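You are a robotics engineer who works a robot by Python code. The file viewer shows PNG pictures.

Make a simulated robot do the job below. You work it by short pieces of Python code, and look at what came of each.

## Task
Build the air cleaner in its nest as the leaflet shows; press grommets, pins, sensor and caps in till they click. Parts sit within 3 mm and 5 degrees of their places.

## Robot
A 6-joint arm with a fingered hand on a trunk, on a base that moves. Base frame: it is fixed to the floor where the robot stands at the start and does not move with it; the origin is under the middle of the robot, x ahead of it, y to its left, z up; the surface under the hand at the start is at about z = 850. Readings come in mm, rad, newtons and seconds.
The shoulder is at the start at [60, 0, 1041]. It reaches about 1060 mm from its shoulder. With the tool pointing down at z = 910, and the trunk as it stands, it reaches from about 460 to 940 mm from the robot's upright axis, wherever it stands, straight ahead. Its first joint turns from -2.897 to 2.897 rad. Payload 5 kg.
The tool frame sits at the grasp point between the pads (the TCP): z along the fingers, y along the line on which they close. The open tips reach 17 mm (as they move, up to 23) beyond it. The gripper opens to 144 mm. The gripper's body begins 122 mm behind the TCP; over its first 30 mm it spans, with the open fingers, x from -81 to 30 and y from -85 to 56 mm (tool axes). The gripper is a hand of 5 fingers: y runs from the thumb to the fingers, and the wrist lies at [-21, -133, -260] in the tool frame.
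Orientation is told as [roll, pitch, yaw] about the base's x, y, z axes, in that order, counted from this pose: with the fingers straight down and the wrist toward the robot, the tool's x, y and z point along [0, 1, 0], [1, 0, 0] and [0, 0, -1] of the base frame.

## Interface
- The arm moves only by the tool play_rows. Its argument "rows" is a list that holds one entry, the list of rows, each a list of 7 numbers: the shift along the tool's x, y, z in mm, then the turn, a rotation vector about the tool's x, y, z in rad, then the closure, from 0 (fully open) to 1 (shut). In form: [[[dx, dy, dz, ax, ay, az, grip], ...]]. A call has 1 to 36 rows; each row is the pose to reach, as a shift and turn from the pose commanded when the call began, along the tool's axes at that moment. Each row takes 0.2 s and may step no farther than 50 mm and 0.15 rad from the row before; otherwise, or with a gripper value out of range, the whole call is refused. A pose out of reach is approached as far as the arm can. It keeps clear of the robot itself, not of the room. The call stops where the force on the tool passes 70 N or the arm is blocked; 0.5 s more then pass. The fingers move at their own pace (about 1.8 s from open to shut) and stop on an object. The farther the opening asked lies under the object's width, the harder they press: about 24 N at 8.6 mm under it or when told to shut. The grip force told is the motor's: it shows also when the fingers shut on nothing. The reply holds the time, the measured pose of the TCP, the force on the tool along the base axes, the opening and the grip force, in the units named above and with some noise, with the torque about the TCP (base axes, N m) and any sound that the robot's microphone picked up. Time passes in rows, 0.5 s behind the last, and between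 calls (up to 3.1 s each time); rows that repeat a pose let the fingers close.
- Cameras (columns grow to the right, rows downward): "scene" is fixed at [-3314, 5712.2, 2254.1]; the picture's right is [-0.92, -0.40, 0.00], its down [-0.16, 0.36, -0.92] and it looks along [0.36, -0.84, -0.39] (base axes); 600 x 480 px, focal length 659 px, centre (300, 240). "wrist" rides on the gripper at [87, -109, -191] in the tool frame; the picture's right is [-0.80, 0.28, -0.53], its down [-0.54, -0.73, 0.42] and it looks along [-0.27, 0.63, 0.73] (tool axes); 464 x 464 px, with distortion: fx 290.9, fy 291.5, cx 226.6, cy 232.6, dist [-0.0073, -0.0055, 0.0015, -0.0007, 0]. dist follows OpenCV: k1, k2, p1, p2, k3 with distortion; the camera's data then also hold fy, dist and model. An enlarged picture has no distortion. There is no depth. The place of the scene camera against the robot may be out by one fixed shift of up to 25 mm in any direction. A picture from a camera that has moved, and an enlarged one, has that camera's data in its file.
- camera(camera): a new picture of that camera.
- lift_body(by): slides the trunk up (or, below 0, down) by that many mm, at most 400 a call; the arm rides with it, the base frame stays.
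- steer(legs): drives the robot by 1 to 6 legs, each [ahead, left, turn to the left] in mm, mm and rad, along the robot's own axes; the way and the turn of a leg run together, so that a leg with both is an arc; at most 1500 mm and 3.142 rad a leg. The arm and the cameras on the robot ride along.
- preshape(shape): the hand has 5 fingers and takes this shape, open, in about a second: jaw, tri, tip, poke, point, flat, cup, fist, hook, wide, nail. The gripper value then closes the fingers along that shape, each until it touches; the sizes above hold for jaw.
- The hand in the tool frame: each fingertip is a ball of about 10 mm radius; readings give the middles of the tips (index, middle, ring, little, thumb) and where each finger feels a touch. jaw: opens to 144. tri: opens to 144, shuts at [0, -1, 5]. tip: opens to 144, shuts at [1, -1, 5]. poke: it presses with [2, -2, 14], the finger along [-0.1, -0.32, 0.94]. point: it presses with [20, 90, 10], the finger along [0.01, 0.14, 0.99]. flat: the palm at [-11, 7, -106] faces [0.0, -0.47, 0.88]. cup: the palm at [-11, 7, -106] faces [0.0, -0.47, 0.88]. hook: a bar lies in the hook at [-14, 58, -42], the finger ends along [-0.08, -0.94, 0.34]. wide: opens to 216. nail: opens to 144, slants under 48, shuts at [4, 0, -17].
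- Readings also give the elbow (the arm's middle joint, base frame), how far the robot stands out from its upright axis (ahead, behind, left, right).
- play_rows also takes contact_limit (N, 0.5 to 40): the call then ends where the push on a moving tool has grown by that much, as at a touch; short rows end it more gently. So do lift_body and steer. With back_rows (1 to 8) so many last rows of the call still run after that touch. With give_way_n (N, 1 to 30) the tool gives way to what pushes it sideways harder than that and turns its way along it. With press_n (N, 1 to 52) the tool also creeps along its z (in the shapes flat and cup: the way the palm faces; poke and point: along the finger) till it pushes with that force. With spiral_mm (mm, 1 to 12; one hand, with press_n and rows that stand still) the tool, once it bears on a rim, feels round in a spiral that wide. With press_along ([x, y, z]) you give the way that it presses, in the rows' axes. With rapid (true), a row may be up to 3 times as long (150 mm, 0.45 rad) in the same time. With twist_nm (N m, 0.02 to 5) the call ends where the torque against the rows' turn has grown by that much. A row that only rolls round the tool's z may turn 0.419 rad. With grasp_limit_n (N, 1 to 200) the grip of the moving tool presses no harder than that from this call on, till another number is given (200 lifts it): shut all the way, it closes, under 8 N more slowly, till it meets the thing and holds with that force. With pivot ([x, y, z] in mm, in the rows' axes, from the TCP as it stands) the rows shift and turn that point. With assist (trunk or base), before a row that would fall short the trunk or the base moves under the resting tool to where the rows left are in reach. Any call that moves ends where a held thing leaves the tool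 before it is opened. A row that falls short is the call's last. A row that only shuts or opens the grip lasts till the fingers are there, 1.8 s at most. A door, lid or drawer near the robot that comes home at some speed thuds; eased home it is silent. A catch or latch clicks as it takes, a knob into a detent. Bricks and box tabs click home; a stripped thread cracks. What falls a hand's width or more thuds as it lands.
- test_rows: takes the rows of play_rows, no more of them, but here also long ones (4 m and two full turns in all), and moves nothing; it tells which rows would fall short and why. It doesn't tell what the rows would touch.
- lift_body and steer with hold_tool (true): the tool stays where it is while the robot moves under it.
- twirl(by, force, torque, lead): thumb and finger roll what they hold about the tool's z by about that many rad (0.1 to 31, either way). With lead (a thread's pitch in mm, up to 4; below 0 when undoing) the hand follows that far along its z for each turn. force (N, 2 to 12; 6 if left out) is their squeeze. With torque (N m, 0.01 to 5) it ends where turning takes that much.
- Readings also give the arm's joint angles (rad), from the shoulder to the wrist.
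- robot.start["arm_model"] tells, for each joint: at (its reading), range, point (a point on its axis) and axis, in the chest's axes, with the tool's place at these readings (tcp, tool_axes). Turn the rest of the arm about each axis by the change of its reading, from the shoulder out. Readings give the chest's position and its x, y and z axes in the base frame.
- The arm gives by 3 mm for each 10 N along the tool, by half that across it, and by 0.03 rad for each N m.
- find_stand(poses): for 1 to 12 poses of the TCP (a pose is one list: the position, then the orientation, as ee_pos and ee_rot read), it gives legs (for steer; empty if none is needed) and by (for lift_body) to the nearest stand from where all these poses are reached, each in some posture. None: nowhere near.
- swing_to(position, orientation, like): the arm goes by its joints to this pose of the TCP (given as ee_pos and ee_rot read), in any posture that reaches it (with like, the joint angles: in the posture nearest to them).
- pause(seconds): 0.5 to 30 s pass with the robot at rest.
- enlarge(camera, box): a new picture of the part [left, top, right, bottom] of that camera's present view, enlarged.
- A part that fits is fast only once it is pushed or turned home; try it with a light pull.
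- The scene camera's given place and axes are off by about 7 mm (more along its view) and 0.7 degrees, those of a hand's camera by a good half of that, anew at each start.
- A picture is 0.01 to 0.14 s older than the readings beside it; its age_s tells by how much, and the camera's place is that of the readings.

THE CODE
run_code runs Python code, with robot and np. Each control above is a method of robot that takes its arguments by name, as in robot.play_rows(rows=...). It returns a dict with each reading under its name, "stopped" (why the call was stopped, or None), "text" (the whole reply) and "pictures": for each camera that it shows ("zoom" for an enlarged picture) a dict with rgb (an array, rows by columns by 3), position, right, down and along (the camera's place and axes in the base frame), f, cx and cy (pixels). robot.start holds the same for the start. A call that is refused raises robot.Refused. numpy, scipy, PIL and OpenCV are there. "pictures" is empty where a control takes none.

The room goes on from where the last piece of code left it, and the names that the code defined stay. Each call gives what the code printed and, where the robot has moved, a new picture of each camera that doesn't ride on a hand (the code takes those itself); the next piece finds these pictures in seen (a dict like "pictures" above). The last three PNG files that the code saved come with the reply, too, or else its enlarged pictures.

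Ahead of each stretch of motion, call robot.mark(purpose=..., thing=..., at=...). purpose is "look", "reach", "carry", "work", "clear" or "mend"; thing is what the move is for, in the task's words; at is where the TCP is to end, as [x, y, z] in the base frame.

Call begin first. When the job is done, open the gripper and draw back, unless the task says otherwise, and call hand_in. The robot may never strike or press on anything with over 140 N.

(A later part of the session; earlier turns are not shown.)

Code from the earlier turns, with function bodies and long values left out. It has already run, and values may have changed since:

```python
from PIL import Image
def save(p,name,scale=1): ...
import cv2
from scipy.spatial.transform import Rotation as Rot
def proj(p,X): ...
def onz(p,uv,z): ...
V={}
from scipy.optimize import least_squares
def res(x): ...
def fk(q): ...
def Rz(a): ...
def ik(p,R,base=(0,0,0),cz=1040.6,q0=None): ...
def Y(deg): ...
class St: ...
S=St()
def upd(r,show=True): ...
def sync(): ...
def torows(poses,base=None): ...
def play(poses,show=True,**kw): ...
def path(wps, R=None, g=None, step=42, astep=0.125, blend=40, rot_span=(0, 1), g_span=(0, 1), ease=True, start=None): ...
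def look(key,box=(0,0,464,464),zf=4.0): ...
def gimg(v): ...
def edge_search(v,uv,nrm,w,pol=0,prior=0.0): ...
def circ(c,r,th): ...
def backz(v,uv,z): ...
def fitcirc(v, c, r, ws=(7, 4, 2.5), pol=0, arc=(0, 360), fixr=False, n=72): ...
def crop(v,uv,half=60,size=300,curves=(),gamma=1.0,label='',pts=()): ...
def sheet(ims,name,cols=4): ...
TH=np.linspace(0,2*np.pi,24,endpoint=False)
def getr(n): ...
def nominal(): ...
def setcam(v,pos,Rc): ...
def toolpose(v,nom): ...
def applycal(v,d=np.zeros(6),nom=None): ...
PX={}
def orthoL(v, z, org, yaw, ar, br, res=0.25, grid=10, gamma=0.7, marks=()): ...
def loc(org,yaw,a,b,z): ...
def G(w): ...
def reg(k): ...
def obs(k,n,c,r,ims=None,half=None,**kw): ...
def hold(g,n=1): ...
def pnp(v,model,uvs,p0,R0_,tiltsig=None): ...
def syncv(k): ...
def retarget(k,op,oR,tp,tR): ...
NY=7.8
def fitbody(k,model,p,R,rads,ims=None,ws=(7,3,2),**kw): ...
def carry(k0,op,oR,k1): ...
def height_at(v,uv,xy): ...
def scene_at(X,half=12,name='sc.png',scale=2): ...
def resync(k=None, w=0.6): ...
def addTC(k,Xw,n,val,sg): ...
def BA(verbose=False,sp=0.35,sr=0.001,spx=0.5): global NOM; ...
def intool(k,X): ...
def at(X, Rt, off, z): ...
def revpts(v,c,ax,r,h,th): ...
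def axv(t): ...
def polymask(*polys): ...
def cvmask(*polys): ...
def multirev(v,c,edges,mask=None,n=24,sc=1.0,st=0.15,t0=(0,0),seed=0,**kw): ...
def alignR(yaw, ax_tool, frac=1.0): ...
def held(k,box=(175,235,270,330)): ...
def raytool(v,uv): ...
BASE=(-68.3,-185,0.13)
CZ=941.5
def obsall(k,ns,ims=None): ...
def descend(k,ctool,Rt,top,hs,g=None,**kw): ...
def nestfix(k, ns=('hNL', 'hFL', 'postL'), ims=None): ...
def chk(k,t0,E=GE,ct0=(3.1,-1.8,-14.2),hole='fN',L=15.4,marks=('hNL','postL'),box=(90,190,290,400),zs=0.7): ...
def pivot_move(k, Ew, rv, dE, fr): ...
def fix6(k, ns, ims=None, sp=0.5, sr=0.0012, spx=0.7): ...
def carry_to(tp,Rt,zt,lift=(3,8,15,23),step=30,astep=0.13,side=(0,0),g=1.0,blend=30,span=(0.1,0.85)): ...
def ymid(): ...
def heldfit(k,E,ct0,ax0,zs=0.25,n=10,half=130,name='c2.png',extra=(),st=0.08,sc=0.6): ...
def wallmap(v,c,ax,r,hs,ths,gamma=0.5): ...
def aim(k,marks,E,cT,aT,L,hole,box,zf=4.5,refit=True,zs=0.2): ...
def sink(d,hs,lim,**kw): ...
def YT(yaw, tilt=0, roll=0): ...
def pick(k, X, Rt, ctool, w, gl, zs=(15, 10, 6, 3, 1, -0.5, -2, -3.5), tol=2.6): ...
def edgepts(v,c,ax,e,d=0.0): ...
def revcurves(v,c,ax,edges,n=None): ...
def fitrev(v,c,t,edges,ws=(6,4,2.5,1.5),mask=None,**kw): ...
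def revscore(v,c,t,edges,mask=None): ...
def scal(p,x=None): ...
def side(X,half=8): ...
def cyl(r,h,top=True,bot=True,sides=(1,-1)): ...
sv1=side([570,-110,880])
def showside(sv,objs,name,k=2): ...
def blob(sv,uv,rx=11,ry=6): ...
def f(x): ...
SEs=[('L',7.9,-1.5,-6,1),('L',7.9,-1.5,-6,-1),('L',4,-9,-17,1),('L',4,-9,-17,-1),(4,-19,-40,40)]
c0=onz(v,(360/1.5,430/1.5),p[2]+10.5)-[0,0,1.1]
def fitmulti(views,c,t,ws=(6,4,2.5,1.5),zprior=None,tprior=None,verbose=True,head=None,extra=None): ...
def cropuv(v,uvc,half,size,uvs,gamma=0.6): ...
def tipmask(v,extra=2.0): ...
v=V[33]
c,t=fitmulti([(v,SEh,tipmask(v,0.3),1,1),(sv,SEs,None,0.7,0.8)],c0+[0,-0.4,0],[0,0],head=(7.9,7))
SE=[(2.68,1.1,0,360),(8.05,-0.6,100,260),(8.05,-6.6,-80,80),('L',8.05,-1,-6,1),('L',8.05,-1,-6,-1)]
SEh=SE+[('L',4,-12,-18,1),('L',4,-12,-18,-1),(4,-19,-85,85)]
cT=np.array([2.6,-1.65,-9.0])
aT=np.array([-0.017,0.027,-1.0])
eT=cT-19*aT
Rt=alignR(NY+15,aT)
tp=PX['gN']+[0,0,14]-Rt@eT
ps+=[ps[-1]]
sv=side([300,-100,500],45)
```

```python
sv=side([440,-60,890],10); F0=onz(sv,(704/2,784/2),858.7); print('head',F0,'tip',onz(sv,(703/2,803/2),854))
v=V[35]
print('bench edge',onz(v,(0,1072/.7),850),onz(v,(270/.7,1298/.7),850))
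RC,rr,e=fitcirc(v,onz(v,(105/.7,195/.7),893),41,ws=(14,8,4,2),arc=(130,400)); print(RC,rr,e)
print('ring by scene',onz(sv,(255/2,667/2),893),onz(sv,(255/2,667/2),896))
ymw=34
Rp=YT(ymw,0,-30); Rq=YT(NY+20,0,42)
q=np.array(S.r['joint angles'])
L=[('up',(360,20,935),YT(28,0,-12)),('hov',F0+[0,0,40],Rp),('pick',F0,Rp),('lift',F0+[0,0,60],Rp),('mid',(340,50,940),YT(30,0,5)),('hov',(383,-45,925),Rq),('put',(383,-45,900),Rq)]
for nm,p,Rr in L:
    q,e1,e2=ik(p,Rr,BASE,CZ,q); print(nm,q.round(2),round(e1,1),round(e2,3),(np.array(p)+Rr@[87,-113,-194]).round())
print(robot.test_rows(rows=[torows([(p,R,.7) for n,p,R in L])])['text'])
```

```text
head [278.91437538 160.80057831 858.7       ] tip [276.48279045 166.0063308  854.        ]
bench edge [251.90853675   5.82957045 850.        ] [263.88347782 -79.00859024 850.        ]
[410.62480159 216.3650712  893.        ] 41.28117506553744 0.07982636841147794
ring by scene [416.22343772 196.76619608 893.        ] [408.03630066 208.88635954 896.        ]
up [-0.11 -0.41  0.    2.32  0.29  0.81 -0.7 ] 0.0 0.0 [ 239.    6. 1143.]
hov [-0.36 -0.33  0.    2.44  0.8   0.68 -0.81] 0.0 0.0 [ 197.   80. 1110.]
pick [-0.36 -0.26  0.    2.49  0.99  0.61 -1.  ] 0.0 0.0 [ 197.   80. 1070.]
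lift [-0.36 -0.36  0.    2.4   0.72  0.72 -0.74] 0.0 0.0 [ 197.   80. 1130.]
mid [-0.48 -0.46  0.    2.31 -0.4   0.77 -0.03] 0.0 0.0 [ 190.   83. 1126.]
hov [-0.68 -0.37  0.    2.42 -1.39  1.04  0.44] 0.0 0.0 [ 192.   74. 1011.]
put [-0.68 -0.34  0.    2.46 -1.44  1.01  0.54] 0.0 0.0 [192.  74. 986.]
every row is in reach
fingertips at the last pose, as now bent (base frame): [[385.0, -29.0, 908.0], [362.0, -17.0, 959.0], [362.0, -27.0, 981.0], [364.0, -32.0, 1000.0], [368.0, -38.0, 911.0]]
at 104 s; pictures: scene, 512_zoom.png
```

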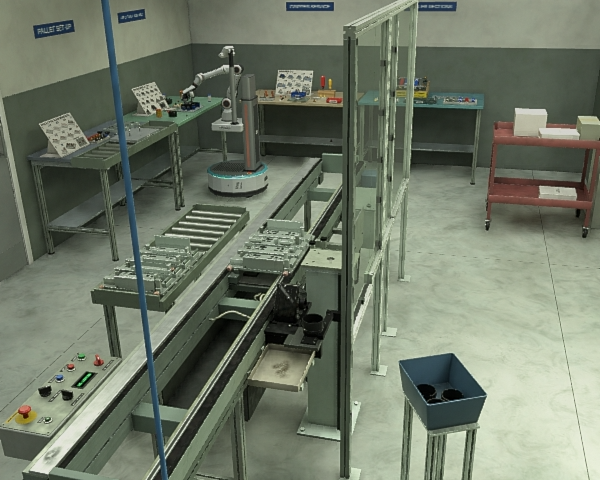

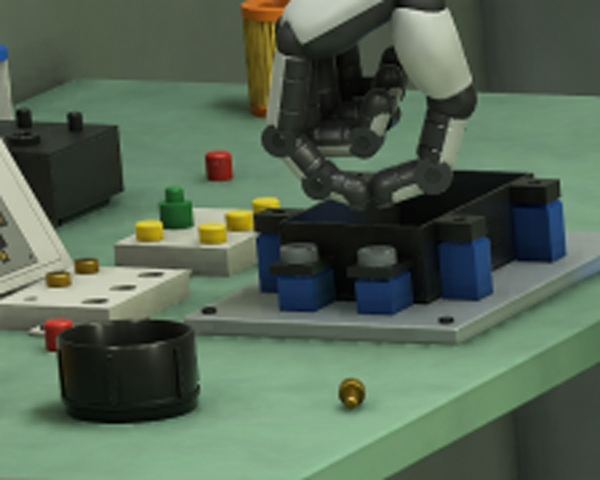

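```python
resync(35,1.0); S.g=1.0
pc=np.array([3.6,-1.8,-16.6])   # middle between the tips' balls
tp=F0+[0,0,40]-Rp@pc
robot.mark(purpose='mend',thing='sleeve',at=(tp-[0,0,36]).round().tolist())
ps=path([S.cp+[-10,25,18],tp+[15,-25,35],tp],R=Rp,g=G(29),step=28,astep=0.08,blend=40,rot_span=(0.15,0.9),g_span=(0,0.5)); ps+=[ps[-1]]
print(len(ps)); r=play(ps,grasp_limit_n=5); print(S.p-S.cp)
look(36,box=(110,200,310,400),zf=5); reg(36); save(V[36],'v.png',1)
sv=side(F0,6); save(sv,'sc.png',1.5)
```

```text
13
ee_pos: [279.2, 166.5, 880.8] | ee_rot: [0.523, -0.001, 0.589] | wrist_force: [-0.6, 0.0, 0.1] | width: 25.7 | gripper_force: 0.1 | fingertips: [[3.0, 25.1, -16.1], [-11.3, -6.2, -66.9], [-35.8, -11.1, -77.7], [-52.1, -11.2, -88.7], [3.3, -26.2, -17.7]] | joint angles: [-0.38, -0.3, 0.0, 2.456, 0.878, 0.628, -0.864] | joints allow a turn about the tool's z of: [0.0, -1.571]
[ 1.69126716  0.39654597 -1.7239783 ]
at 107 s; pictures: scene, v.png, sc.png
```

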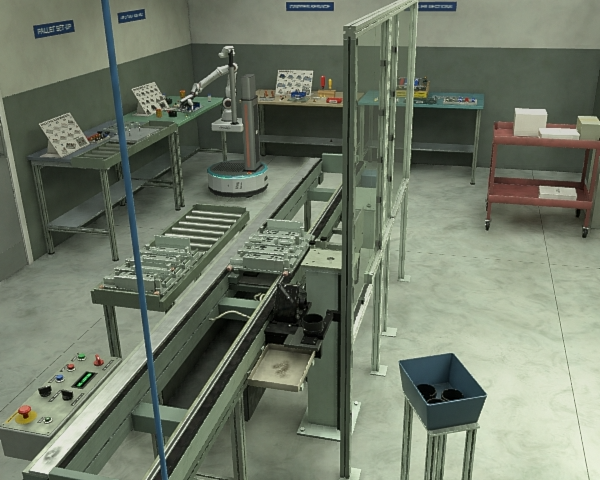

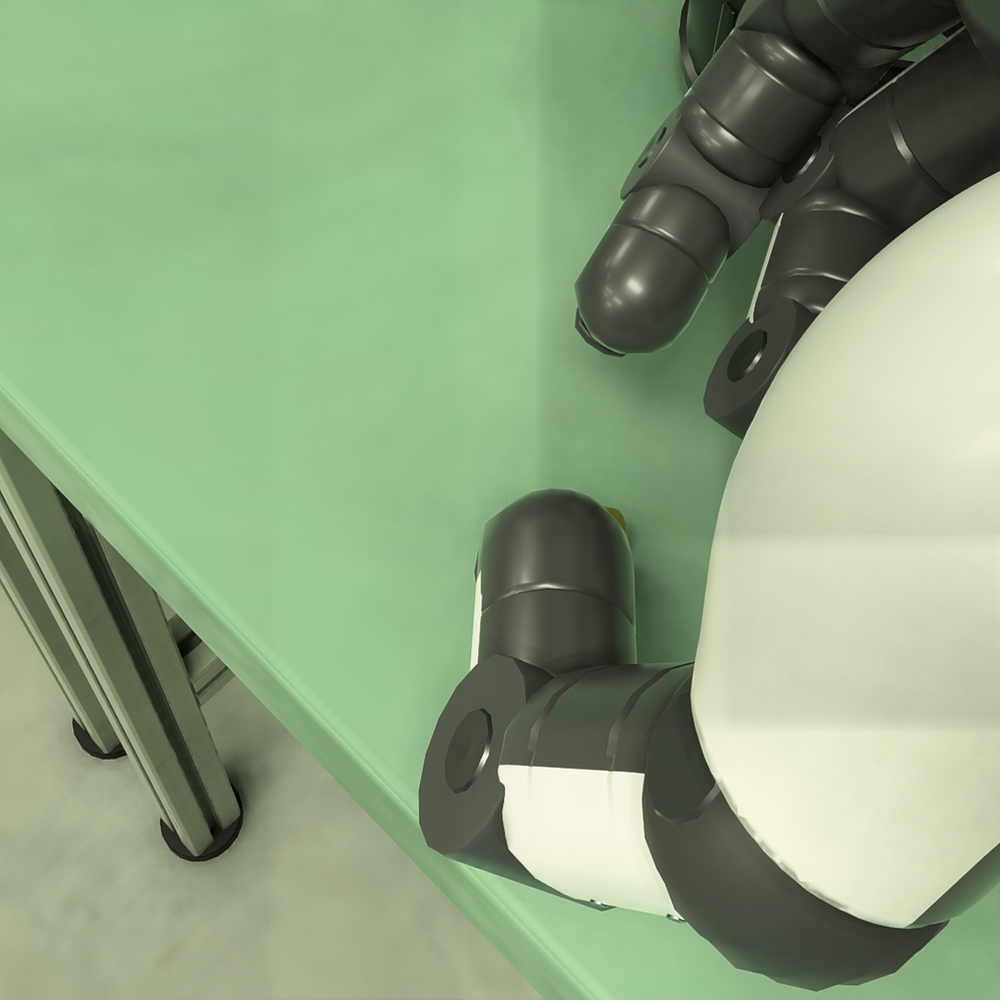

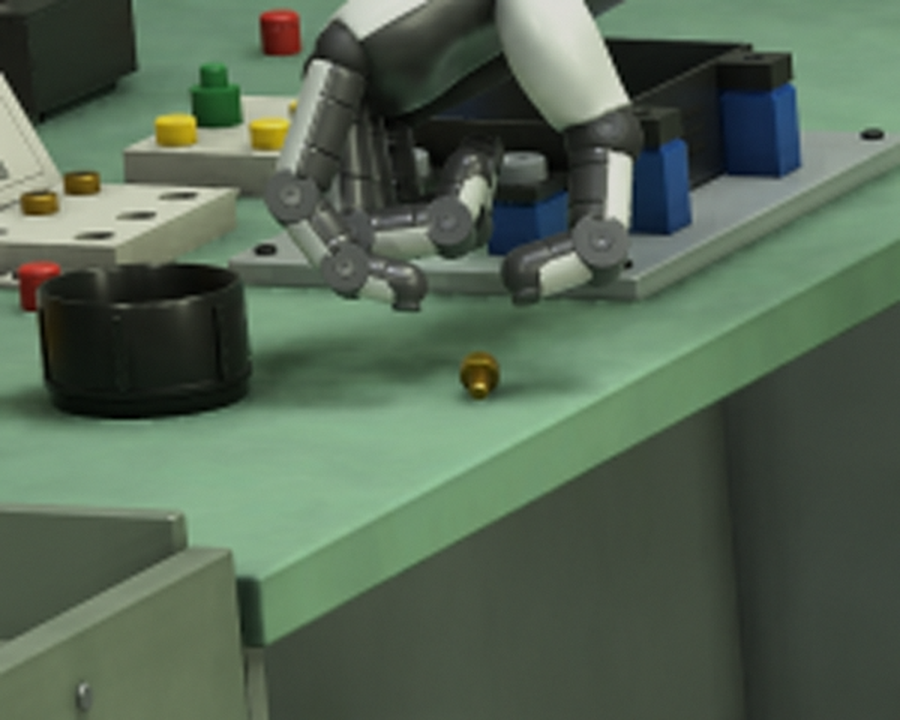

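```python
cn=onz(V[36],(614,508),860.5); print(cn, 'F0',F0)
ax_=np.array([0.56,-0.83,0]); yv=np.array([0.83,0.56,0])
al=(cn-F0)@ax_-3.5; print(al,(cn-F0)@yv)
F1=F0+al*ax_
resync(36,0.8); tp=F1+[0,0,3.5+18]-Rp@pc
r=play([(S.cp+(tp-S.cp)*f,Rp,G(30)) for f in (0.3,0.7,1,1)]); print(S.p-S.cp)
look(37,box=(180,240,280,340),zf=6); reg(37); save(V[37],'v.png',1.5)
sv=side(F0,6); save(sv,'sc.png',1.5)
```

```text
[288.06368038 160.54880664 860.5       ] F0 [278.91437538 160.80057831 858.7       ]
1.8325812837917317 7.452931018075155
ee_pos: [278.8, 164.8, 864.0] | ee_rot: [0.525, 0.0, 0.598] | wrist_force: [0.6, 0.1, 0.0] | width: 25.7 | gripper_force: 0.0 | fingertips: [[3.0, 25.1, -16.1], [-11.3, -6.2, -66.9], [-35.8, -11.1, -77.7], [-52.1, -11.2, -88.7], [3.3, -26.2, -17.7]] | joint angles: [-0.374, -0.265, 0.0, 2.475, 0.962, 0.614, -0.962] | joints allow a turn about the tool's z of: [0.0, -1.571]
[ 0.26502164  0.21758844 -0.0239783 ]
at 108 s; pictures: scene, v.png, sc.png
```

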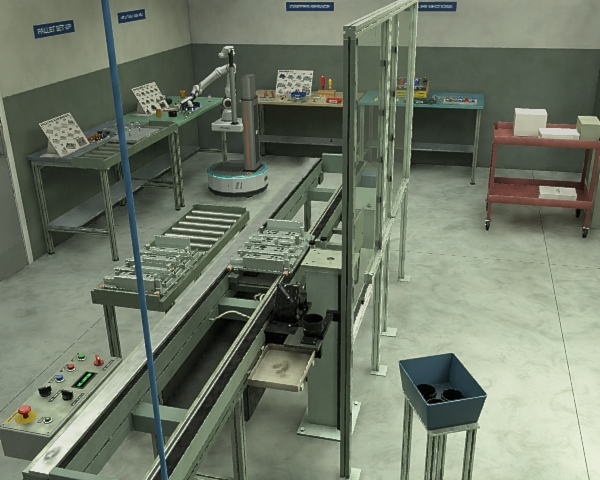

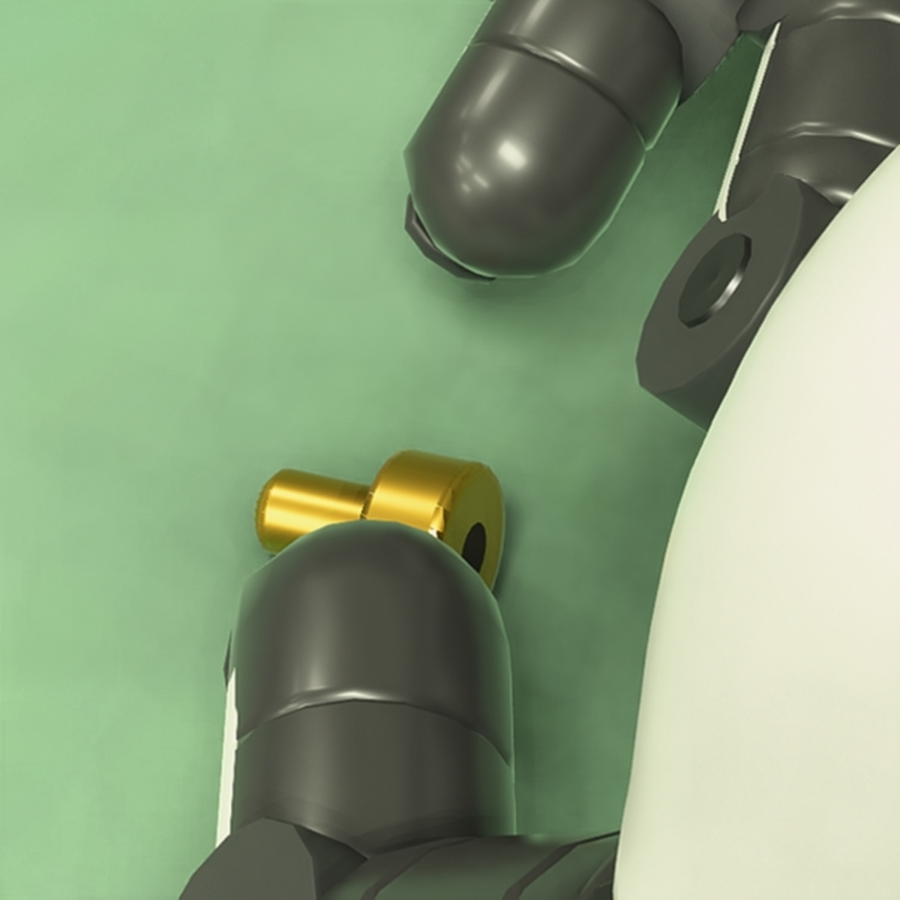

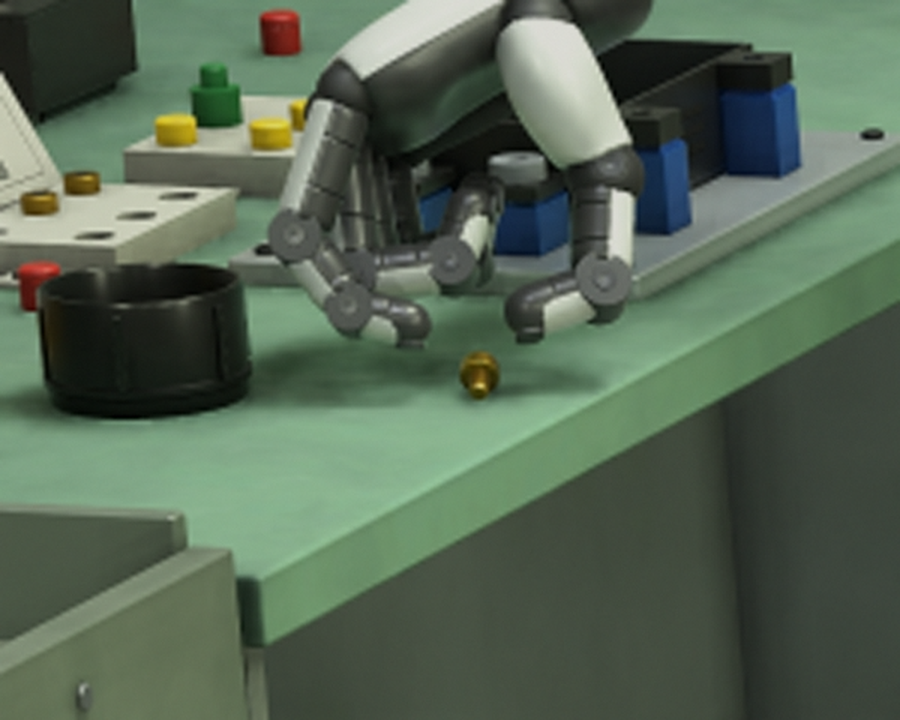

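```python
AXR=np.eye(3)
def axv(t): return AXR@(np.array([t[0],t[1],1.0])/np.sqrt(1+t[0]**2+t[1]**2))
def frame_for(a):
    a=np.array(a,float); a/=np.linalg.norm(a); rv=np.cross([0,0,1],a); s=np.linalg.norm(rv); return Rot.from_rotvec(rv/max(s,1e-9)*np.arctan2(s,a[2])).as_matrix()
v=V[37]; a0=np.r_[ax_[:2]*np.cos(0.32),np.sin(0.32)]; AXR=frame_for(a0)
c0=onz(v,(474/1.5,549/1.5),860.2)-1.1*a0
def sle(L): return [(2.68,1.1,0,360),(8.05,-0.6,100,260),(8.05,-6.6,-80,80),('L',8.05,-1,-6,1),('L',8.05,-1,-6,-1),('L',4,-9,-L+1.5,1),('L',4,-9,-L+1.5,-1),(4,-L+1,-85,-50),(4,-L+1,50,85),(3.2,-L,-35,35)]
def onbench(y):
    a=axv(y[3:]); s=a[2]; c_=np.sqrt(1-s*s); return np.array([(y[2]-7*s-8*c_-850)/0.2])
ims=[]
for L in (19,20):
    c,t=fitmulti([(v,sle(L),tipmask(v,0.5),1,1)],c0,[0,0],ws=(10,6,4,2.5,1.5),head=(8.05,7),extra=onbench); a=axv(t); print(L,a.round(3),np.degrees(np.arcsin(a[2])),np.degrees(np.arctan2(a[1],a[0])),'end low edge z',(c-L*a)[2]-4*np.sqrt(1-a[2]**2))
    ims.append(cropuv(v,proj(v,c-8*a)[0],110,600,fitmulti.used[0]))
sheet(ims,'c.png',2); AXR=np.eye(3)
```

```text
fit [280.95 155.2  859.79] tilt deg [-4.5 -2.1]
   res [-0.1, 0.2, 0.0, None, 0.3, None, 0.1, -0.7, 0.5, 0.9] med 0.32 113
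19 [ 0.456 -0.828  0.327] 19.073526255537534 -61.16995793804548 end low edge z 849.7995271172076
fit [280.74 154.97 860.22] tilt deg [-8.8 -0.1]
   res [0.5, -0.7, -0.2, None, 0.3, -0.1, 0.0, -0.8, -0.3, -1.2] med 0.47 125
20 [ 0.404 -0.827  0.39 ] 22.956899104673788 -63.96285667561553 end low edge z 848.7376294830192
at 108 s; pictures: c.png
```

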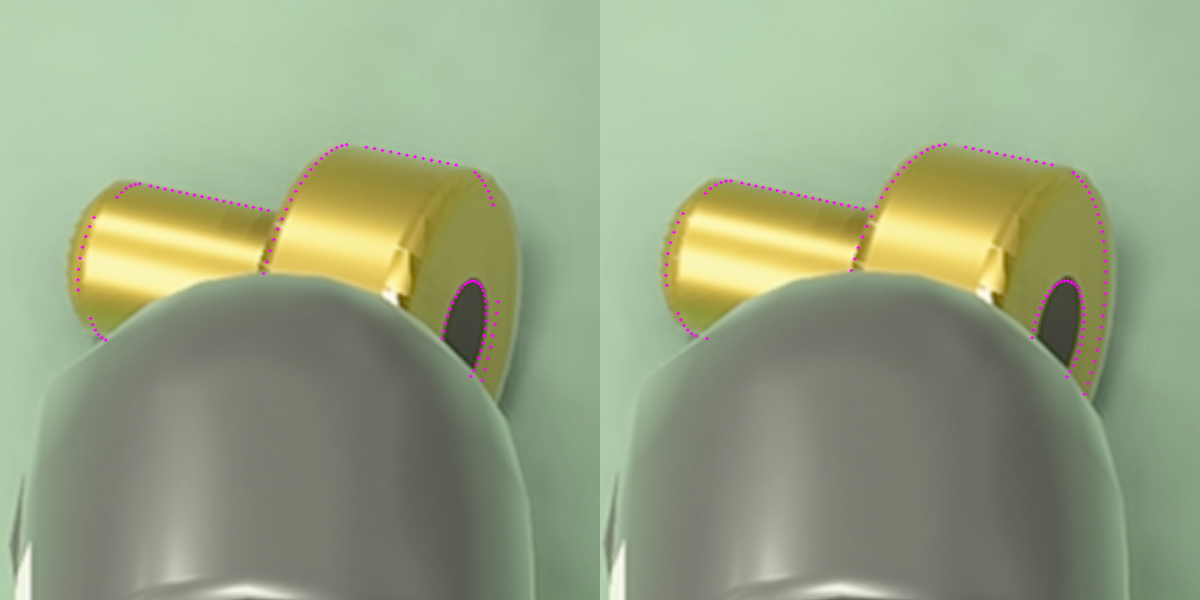

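```python
def sle(L): return [(2.68,0.05,0,360),(7.1,0,150,210),(8.05,-1,95,135),(8.05,-1,225,265),(8.05,-7.8,-80,80),('L',8.05,-1.5,-7,1),('L',8.05,-1.5,-7,-1),('L',4,-10,-L+1.5,1),('L',4,-10,-L+1.5,-1),(4,-L+1,-85,-50),(4,-L+1,50,85),(3.2,-L,-35,35)]
AXR=frame_for(a0); ims=[]
for L in (20,21):
    def onbench(y):
        a=axv(y[3:]); s=a[2]; c_=np.sqrt(1-s*s); return np.array([(y[2]-8*s-8*c_-850)/0.2,(y[2]-(L-0.5)*s-4*c_-850)/0.15])
    c,t=fitmulti([(v,sle(L),tipmask(v,0.5),1,1)],c0+1.1*a0,[0,0],ws=(10,6,4,2.5,1.5),head=(8.05,8),extra=onbench); a=axv(t); print(L,a.round(3),np.degrees(np.arcsin(a[2])),np.degrees(np.arctan2(a[1],a[0])))
    ims.append(cropuv(v,proj(v,c-8*a)[0],110,600,fitmulti.used[0]))
sheet(ims,'c.png',2); AXR=np.eye(3); FC,FA=c,a
```

```text
fit [281.33 154.27 860.21] tilt deg [-5. -2.]
   res [0.0, 0.3, None, -0.5, -0.2, None, 0.3, None, 0.1, -0.8, 0.1, 0.5] med 0.27 120
20 [ 0.449 -0.83   0.331] 19.337094216801024 -61.60555976055198
fit [281.24 154.17 860.45] tilt deg [-5.3 -1.9]
   res [-0.0, 0.5, None, -0.4, -0.2, None, 0.3, -0.2, 0.0, 0.0, 0.6, 0.5] med 0.28 124
21 [ 0.446 -0.83   0.336] 19.620709552177647 -61.768212566690096
at 108 s; pictures: c.png
```

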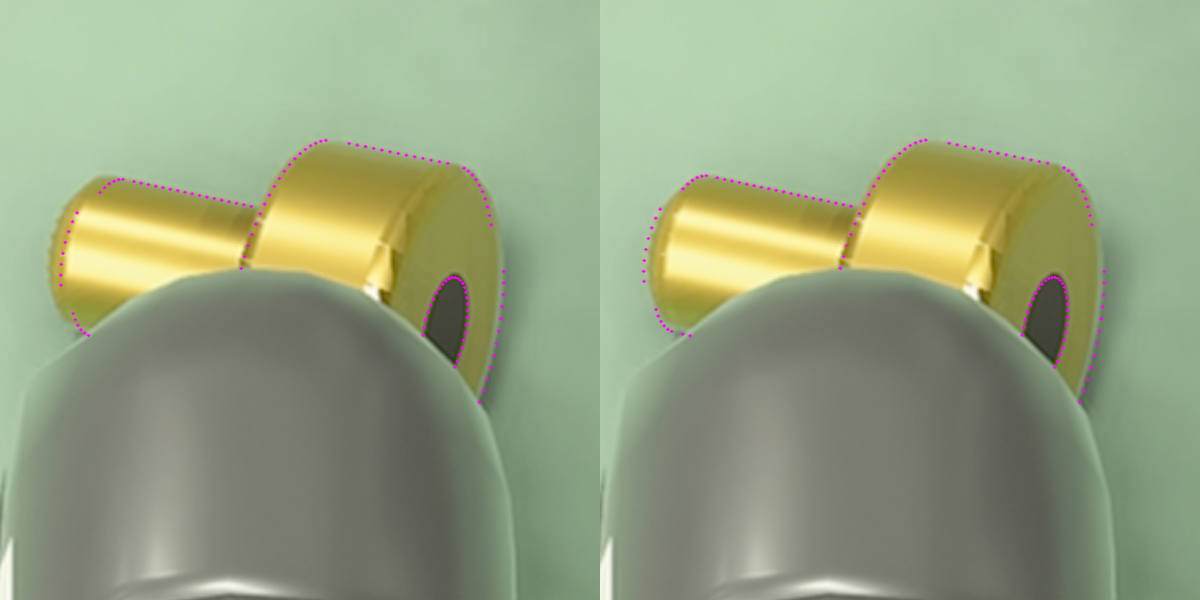

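```python
pc=np.array([4.1,-1.9,-16.75]); Rp=YT(24.8,0,-30)
nrm=np.array([0,0,1.])-FA*FA[2]; nrm/=np.linalg.norm(nrm); Mp=FC-4.2*FA+3.3*nrm; tp=Mp-Rp@pc; print(Mp,tp)
syncv(37)
ps=[(tp+[0,0,h],Rp,G(30)) for h in (15,11,7,4,2,0.5,-1,-2.5,-4)]
r=play(ps,contact_limit=2.5); print(S.p-tp)
look(38,box=(180,240,280,340),zf=6); reg(38); save(V[38],'v.png',1.5)
sv=side(F0,6); save(sv,'sc.png',1.5)
```

```text
[278.8461657  158.63090742 862.151159  ] [278.54738197 163.80725349 845.59523349]
Traceback (most recent call last):
  File "code80", line 6, in <module>
    r=play(ps,contact_limit=2.5); print(S.p-tp)
  File "code10", line 16, in play
    r=robot.play_rows(rows=[torows(poses)],**kw); upd(r,show); S.g=poses[-1][2]
Refused: row 1 steps farther than a row can; nothing moved
at 108 s; pictures: scene
```

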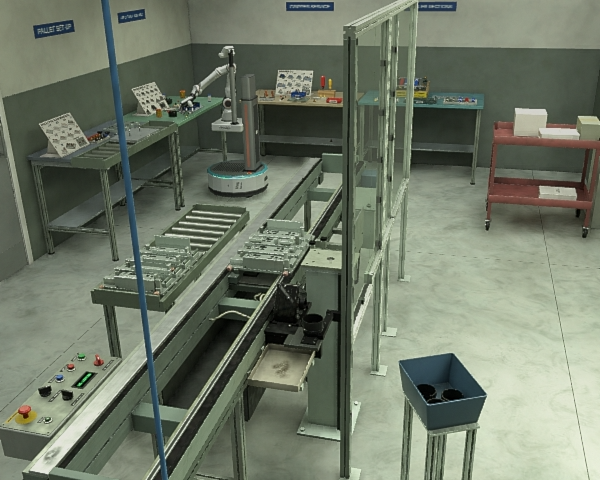

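```python
ps=[(Mp+[0,0,h]-YT(yw,0,-30)@pc,YT(yw,0,-30),G(30)) for h,yw in ((17,31.5),(15,28),(12.5,25.5),(9.5,24.8),(6.5,24.8),(4,24.8),(2,24.8),(0.5,24.8),(-1,24.8),(-2.5,24.8),(-4,24.8))]
r=play(ps,contact_limit=2.5); print(S.p-tp)
look(38,box=(180,240,280,340),zf=6); reg(38); save(V[38],'v.png',1.5)
sv=side(F0,6); save(sv,'sc.png',1.5)
```

```text
ee_pos: [279.4, 165.4, 846.9] | ee_rot: [0.522, -0.004, 0.434] | wrist_force: [-0.2, -0.2, 1.2] | width: 30.0 | gripper_force: 0.1 | fingertips: [[3.2, 25.7, -16.1], [-11.3, -6.2, -66.9], [-35.8, -11.1, -77.7], [-52.1, -11.2, -88.7], [3.2, -27.1, -16.7]] | touch: [-, -, -, -, [-1.7, -20.6, -6.4]] | joint angles: [-0.45, -0.302, 0.0, 2.562, 1.115, 0.386, -0.843] | joints allow a turn about the tool's z of: [0.0, 0.0] | stopped in row 11: the force on the tool changed by as much as was asked; the commanded pose now lies on the row's line, as far along as the tool got
[0.85261803 1.59274651 1.30476651]
at 111 s; pictures: scene, v.png, sc.png
```

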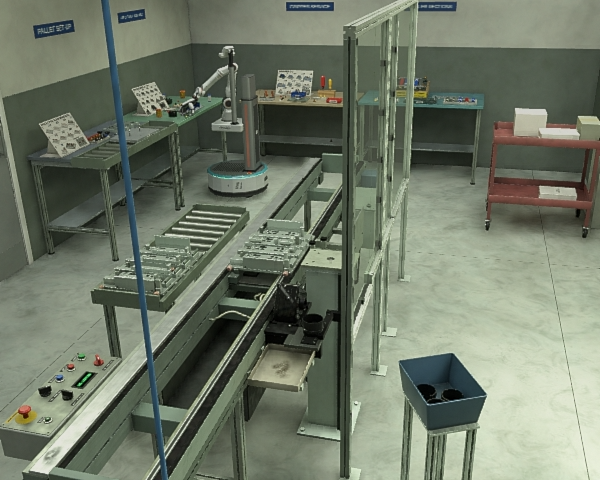

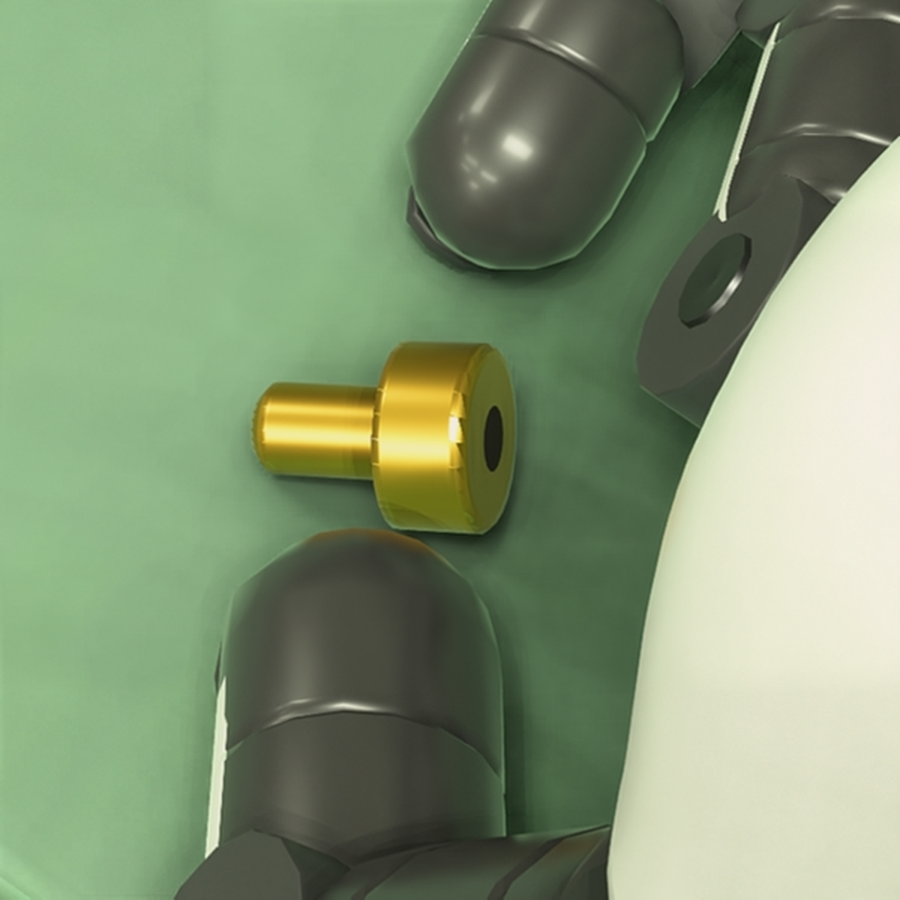

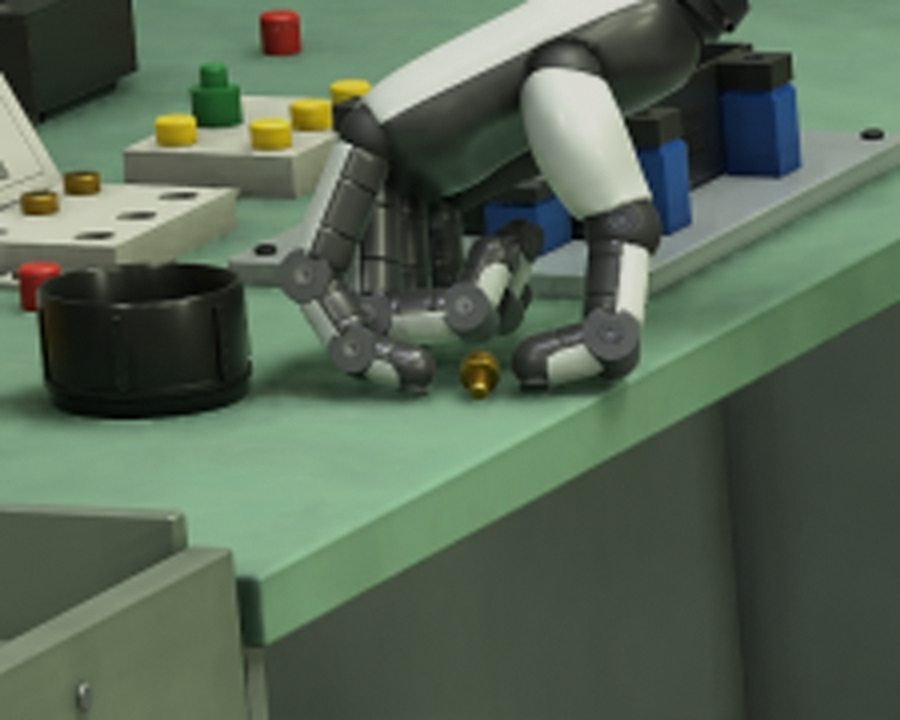

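```python
v=V[38]; AXR=frame_for(FA); L=20.7
c0=onz(v,(493/1.5,438/1.5),860.4)
c,t=fitmulti([(v,sle(L),tipmask(v,0.5),1,1)],c0,[0,0],ws=(6,4,2.5,1.5),head=(8.05,8),extra=onbench); a=axv(t); AXR=np.eye(3)
print(c-FC,np.degrees(np.arcsin(a[2])),np.degrees(np.arctan2(a[1],a[0])))
p,Rt=v['tool']; nrm=np.array([0,0,1.])-a*a[2]; nrm/=np.linalg.norm(nrm); lat=np.cross(nrm,a)
for nm,tip in (('index now',S.r['fingertips'][0]),('thumb now',S.r['fingertips'][4]),('index shut',(4.8,15.2,-16)),('thumb shut',(3.2,-19.5,-17.4))):
    w=p+Rt@np.array(tip)-c; print(nm,'axial',(w@a).round(2),'up',(w@nrm).round(2),'lat',(w@lat).round(2))
def ballcurve(v,tip,r):
    p,Rt=v['tool']; w=p+Rt@np.array(tip); d=w-v['position']; d/=np.linalg.norm(d); e1=np.cross(d,[0,0,1]); e1/=np.linalg.norm(e1); e2=np.cross(d,e1); th=np.linspace(0,6.283,60)
    return w+r*(np.cos(th)[:,None]*e1+np.sin(th)[:,None]*e2)
Image.fromarray(crop(v,proj(v,c-6*a)[0],260,900,revcurves(v,c,a,sle(L))+[ballcurve(v,S.r['fingertips'][0],9.3),ballcurve(v,S.r['fingertips'][4],10.8)],0.7)).save('c.png')
```

```text
fit [282.03 155.4  860.18] tilt deg [ 1.3 -0.6]
   res [-0.1, 0.4, -0.7, -0.8, -0.0, 0.2, 0.3, 0.2, 0.3, -0.4, -0.1, -0.5] med 0.26 206
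[ 0.78380397  1.22878076 -0.2753496 ] 18.435024241718395 -60.865515220411226
index now axial -1.57 up 3.27 lat 27.21
thumb now axial -4.89 up 4.71 lat -25.47
index shut axial -3.45 up 4.61 lat 16.85
thumb shut axial -3.82 up 5.03 lat -17.91
at 111 s; pictures: c.png
```

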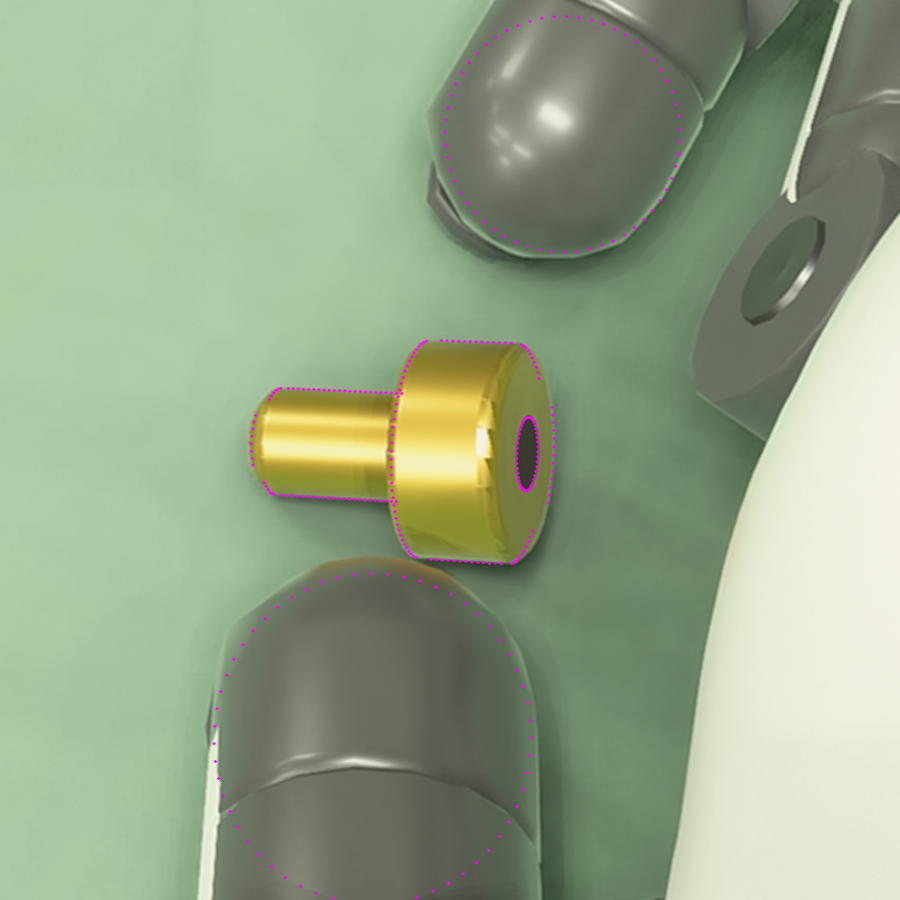

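```python
syncv(38)
dn=(S.cR.T@[0,0,-1.]).round(3).tolist()
r=play(hold(1.0,2),grasp_limit_n=5,press_n=4,press_along=dn)
look(39,box=(180,240,280,340),zf=6); reg(39); save(V[39],'v.png',1.5)
v=V[39]; AXR=frame_for(a)
c,t=fitmulti([(v,sle(L),tipmask(v,0.8),1,1)],c,[0,0],ws=(10,6,4,2.5,1.5),head=(8.05,8),extra=onbench); a=axv(t); AXR=np.eye(3)
p,Rt=v['tool']; nrm=np.array([0,0,1.])-a*a[2]; nrm/=np.linalg.norm(nrm); lat=np.cross(nrm,a)
for nm,tip in (('index',S.r['fingertips'][0]),('thumb',S.r['fingertips'][4])):
    w=p+Rt@np.array(tip)-c; print(nm,'axial',(w@a).round(2),'up',(w@nrm).round(2),'lat',(w@lat).round(2))
cT,aT=Rt.T@(c-p),Rt.T@a; print(cT,aT)
Image.fromarray(cropuv(v,proj(v,c-6*a)[0],150,700,fitmulti.used[0])).save('c.png')
```

```text
ee_pos: [280.9, 165.4, 845.7] | ee_rot: [0.522, -0.002, 0.434] | wrist_force: [-0.5, -1.7, 3.3] | mean force: [-1.36, -1.2, 4.74] | width: 10.1 | gripper_force: 4.6 | fingertips: [[4.2, 13.0, -16.0], [-11.9, -4.6, -79.7], [-35.4, -8.7, -90.8], [-52.4, -9.4, -97.9], [2.9, -18.4, -18.0]] | touch: [[3.2, 5.2, -16.4], -, -, -, [1.6, -13.2, -13.4]] | joint angles: [-0.449, -0.298, 0.0, 2.56, 1.119, 0.387, -0.846] | joints allow a turn about the tool's z of: [0.0, 0.0]
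fit [283.5  155.2  860.14] tilt deg [2.4 1.2]
   res [-0.1, -0.1, None, None, 0.6, None, None, 0.5, 0.3, -0.4, 0.3, -0.2] med 0.16 119
index axial -3.59 up 2.65 lat 15.26
thumb axial -4.94 up 4.16 lat -16.17
[ -1.75100333  -1.62078862 -17.86120778] [-0.65981332  0.11770646 -0.74215334]
at 113 s; pictures: scene, v.png, c.png
```

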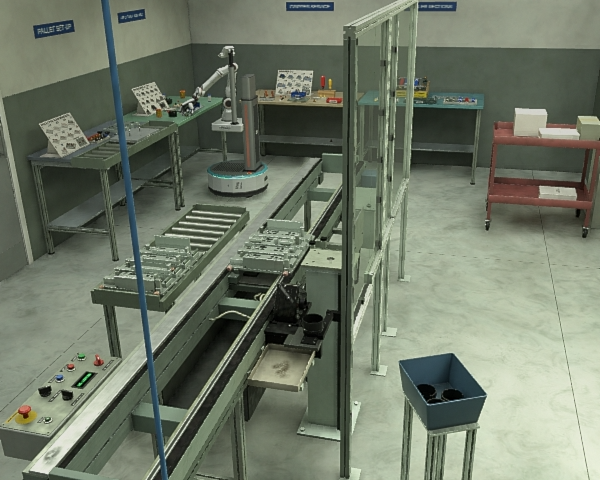

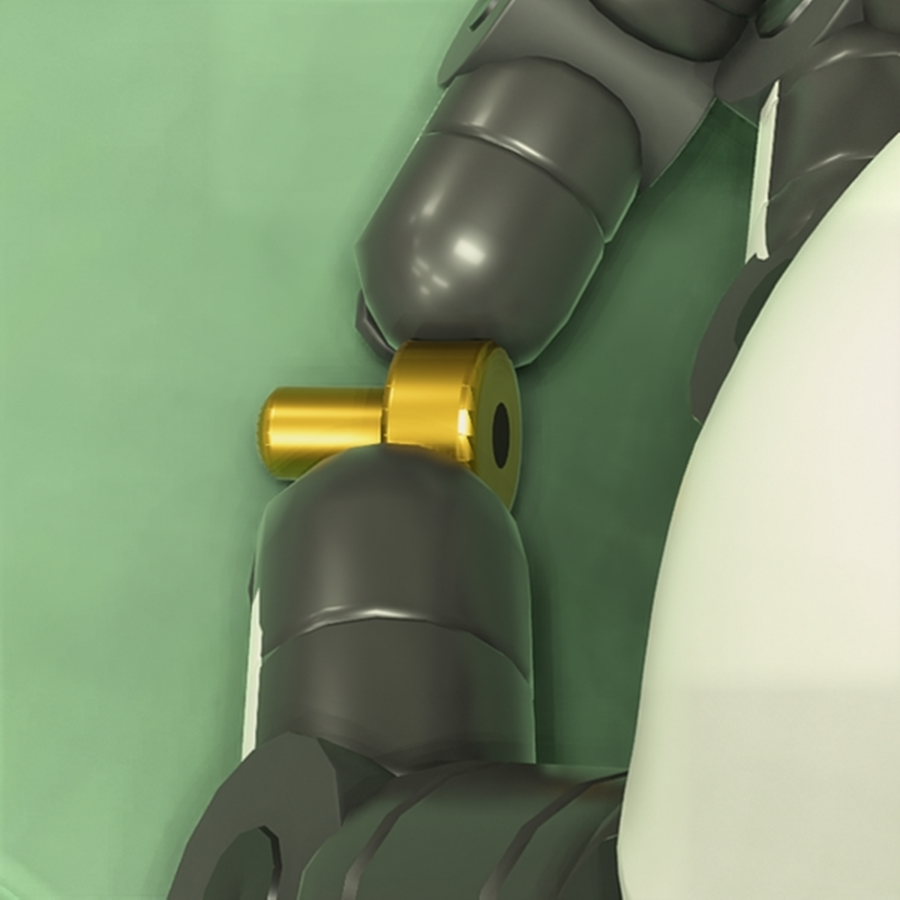

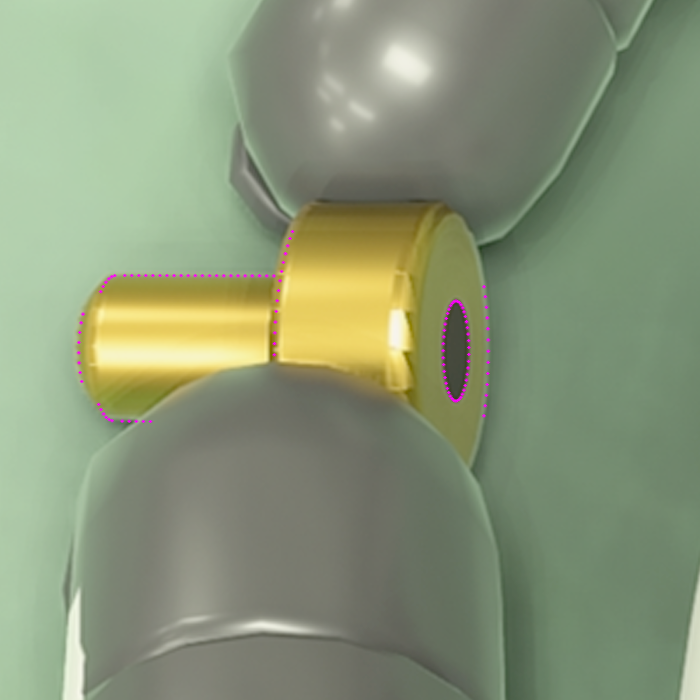

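```python
syncv(39); S.cp[2]-=1.4
robot.mark(purpose='mend',thing='sleeve',at=[384,-55,905])
r=play([(S.cp+[0,0,h],S.cR,1.0) for h in (2,5,10,17,22)])
look(40,box=(180,240,280,340),zf=6); reg(40); save(V[40],'v.png',1.5)
sv=side(S.p+[0,0,15],6); save(sv,'sc.png',1.5)
```

```text
ee_pos: [279.3, 164.4, 866.0] | ee_rot: [0.522, -0.004, 0.434] | wrist_force: [-0.6, -0.7, -0.4] | width: 9.7 | gripper_force: 2.8 | fingertips: [[4.9, 14.7, -16.2], [-12.7, -5.8, -76.6], [-35.5, -8.2, -87.2], [-52.0, -9.9, -94.8], [2.9, -18.4, -18.0]] | touch: [[3.7, 4.3, -16.2], -, -, -, [2.5, -9.6, -16.0]] | joint angles: [-0.449, -0.347, 0.0, 2.539, 0.939, 0.421, -0.674] | joints allow a turn about the tool's z of: [0.0, 0.0]
at 115 s; pictures: scene, v.png, sc.png
```

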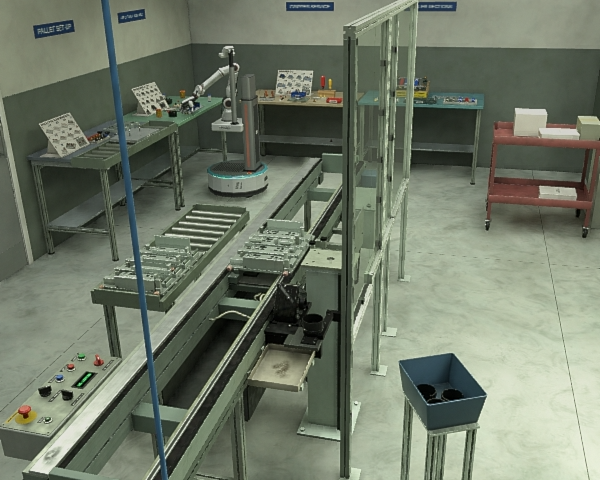

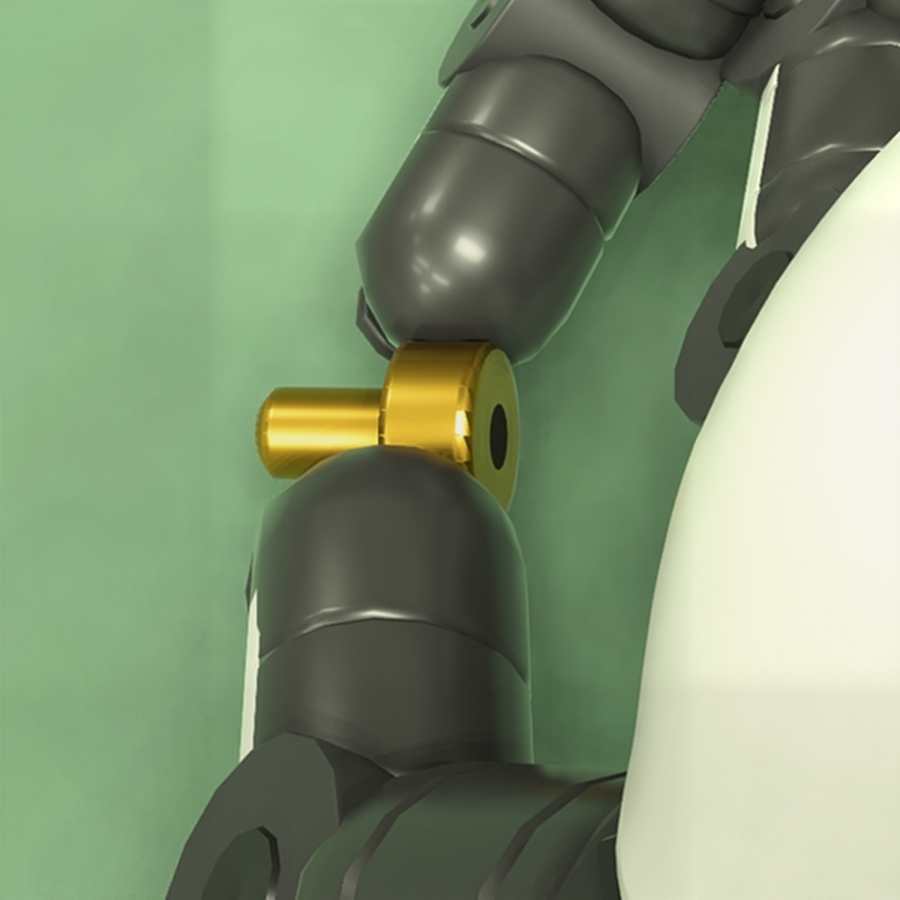

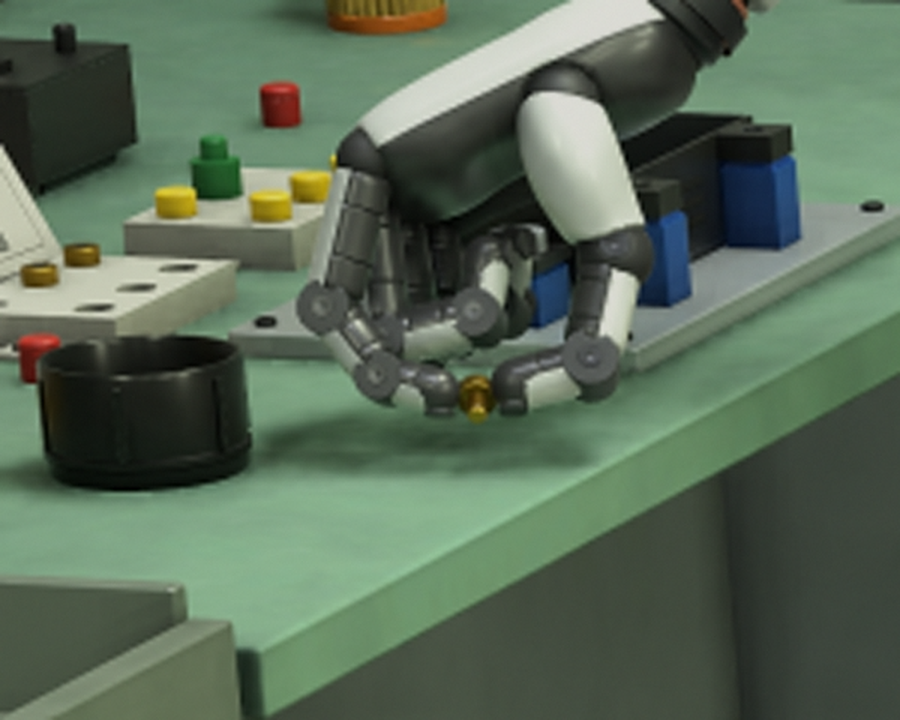

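```python
def fitheld(k,E,cT,aT,head,zs=0.25,ws=(5,3,2,1.5),mk=0.8,ysig=None,show=True):
    # pose of a held part; its distance from the camera is held near that of the given pose
    global AXR
    v=V[k]; p,Rt=v['tool']; c0=p+Rt@cT; AXR=frame_for(Rt@aT); d=c0-v['position']; d/=np.linalg.norm(d)
    c,t=fitmulti([(v,E,tipmask(v,mk),1,1)],c0,[0,0],ws=ws,head=head,extra=lambda y:np.array([(y[:3]-c0)@d/zs*1.5])); a=axv(t); AXR=np.eye(3)
    if show: Image.fromarray(cropuv(v,proj(v,c-6*a)[0],150*v['f']/1745,600,fitmulti.used[0])).save('c2.png')
    print('in tool',(Rt.T@(c-p)).round(2),(Rt.T@a).round(3),'world tilt',np.degrees(np.arcsin(a[:2])).round(1))
    return Rt.T@(c-p),Rt.T@a
cT,aT=fitheld(40,sle(L),cT+[0.15,0,0.25],aT,(8.05,8)); eT=cT-L*aT
resync(40,0.8)
Rt=alignR(NY+15,aT); tp=PX['gN']+[0,0,13]-Rt@eT; print(tp)
ps=path([S.cp+[0,-5,60],tp+[-12,25,18],tp],R=Rt,step=22,astep=0.11,blend=35,rot_span=(0.08,0.85)); ps+=[ps[-1]]
tx=robot.test_rows(rows=[torows(ps)])['text']; print(len(ps),tx); assert tx.startswith('every')
r=play(ps); print(S.p-S.cp)
look(41,box=(90,200,290,420),zf=5); reg(41); save(V[41],'v.png',0.9)
```

```text
fit [281.82 154.14 880.11] tilt deg [ 0.4 -0.5]
   res [-0.2, 0.2, None, -1.5, 0.3, None, None, 1.0, 0.3, 0.0, 0.4, 0.3] med 0.26 127
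in tool [ -1.7   -1.66 -17.57] [-0.668  0.119 -0.735] world tilt [ 30.2 -54. ]
[391.26230206 -52.63593422 919.15761663]
18 every row is in reach
fingertips at the last pose, as now bent (base frame): [[396.0, -35.0, 930.0], [361.0, -19.0, 983.0], [360.0, -31.0, 1005.0], [360.0, -39.0, 1022.0], [366.0, -48.0, 928.0]]
ee_pos: [390.9, -54.5, 918.0] | ee_rot: [-0.74, -0.118, 0.444] | wrist_force: [-0.1, -0.6, 0.1] | width: 9.4 | gripper_force: 2.8 | fingertips: [[4.9, 14.7, -16.2], [-11.5, -5.4, -77.5], [-35.2, -7.8, -88.1], [-52.0, -9.6, -95.9], [3.8, -18.7, -18.4]] | touch: [[2.7, 5.6, -15.9], -, -, -, [2.0, -10.6, -16.3]] | joint angles: [-0.681, -0.389, 0.0, 2.492, -1.553, 1.037, 0.675] | joints allow a turn about the tool's z of: [3.316, -2.618]
[-0.36230206 -1.86406578 -1.15761663]
at 119 s; pictures: scene, c2.png, v.png
```

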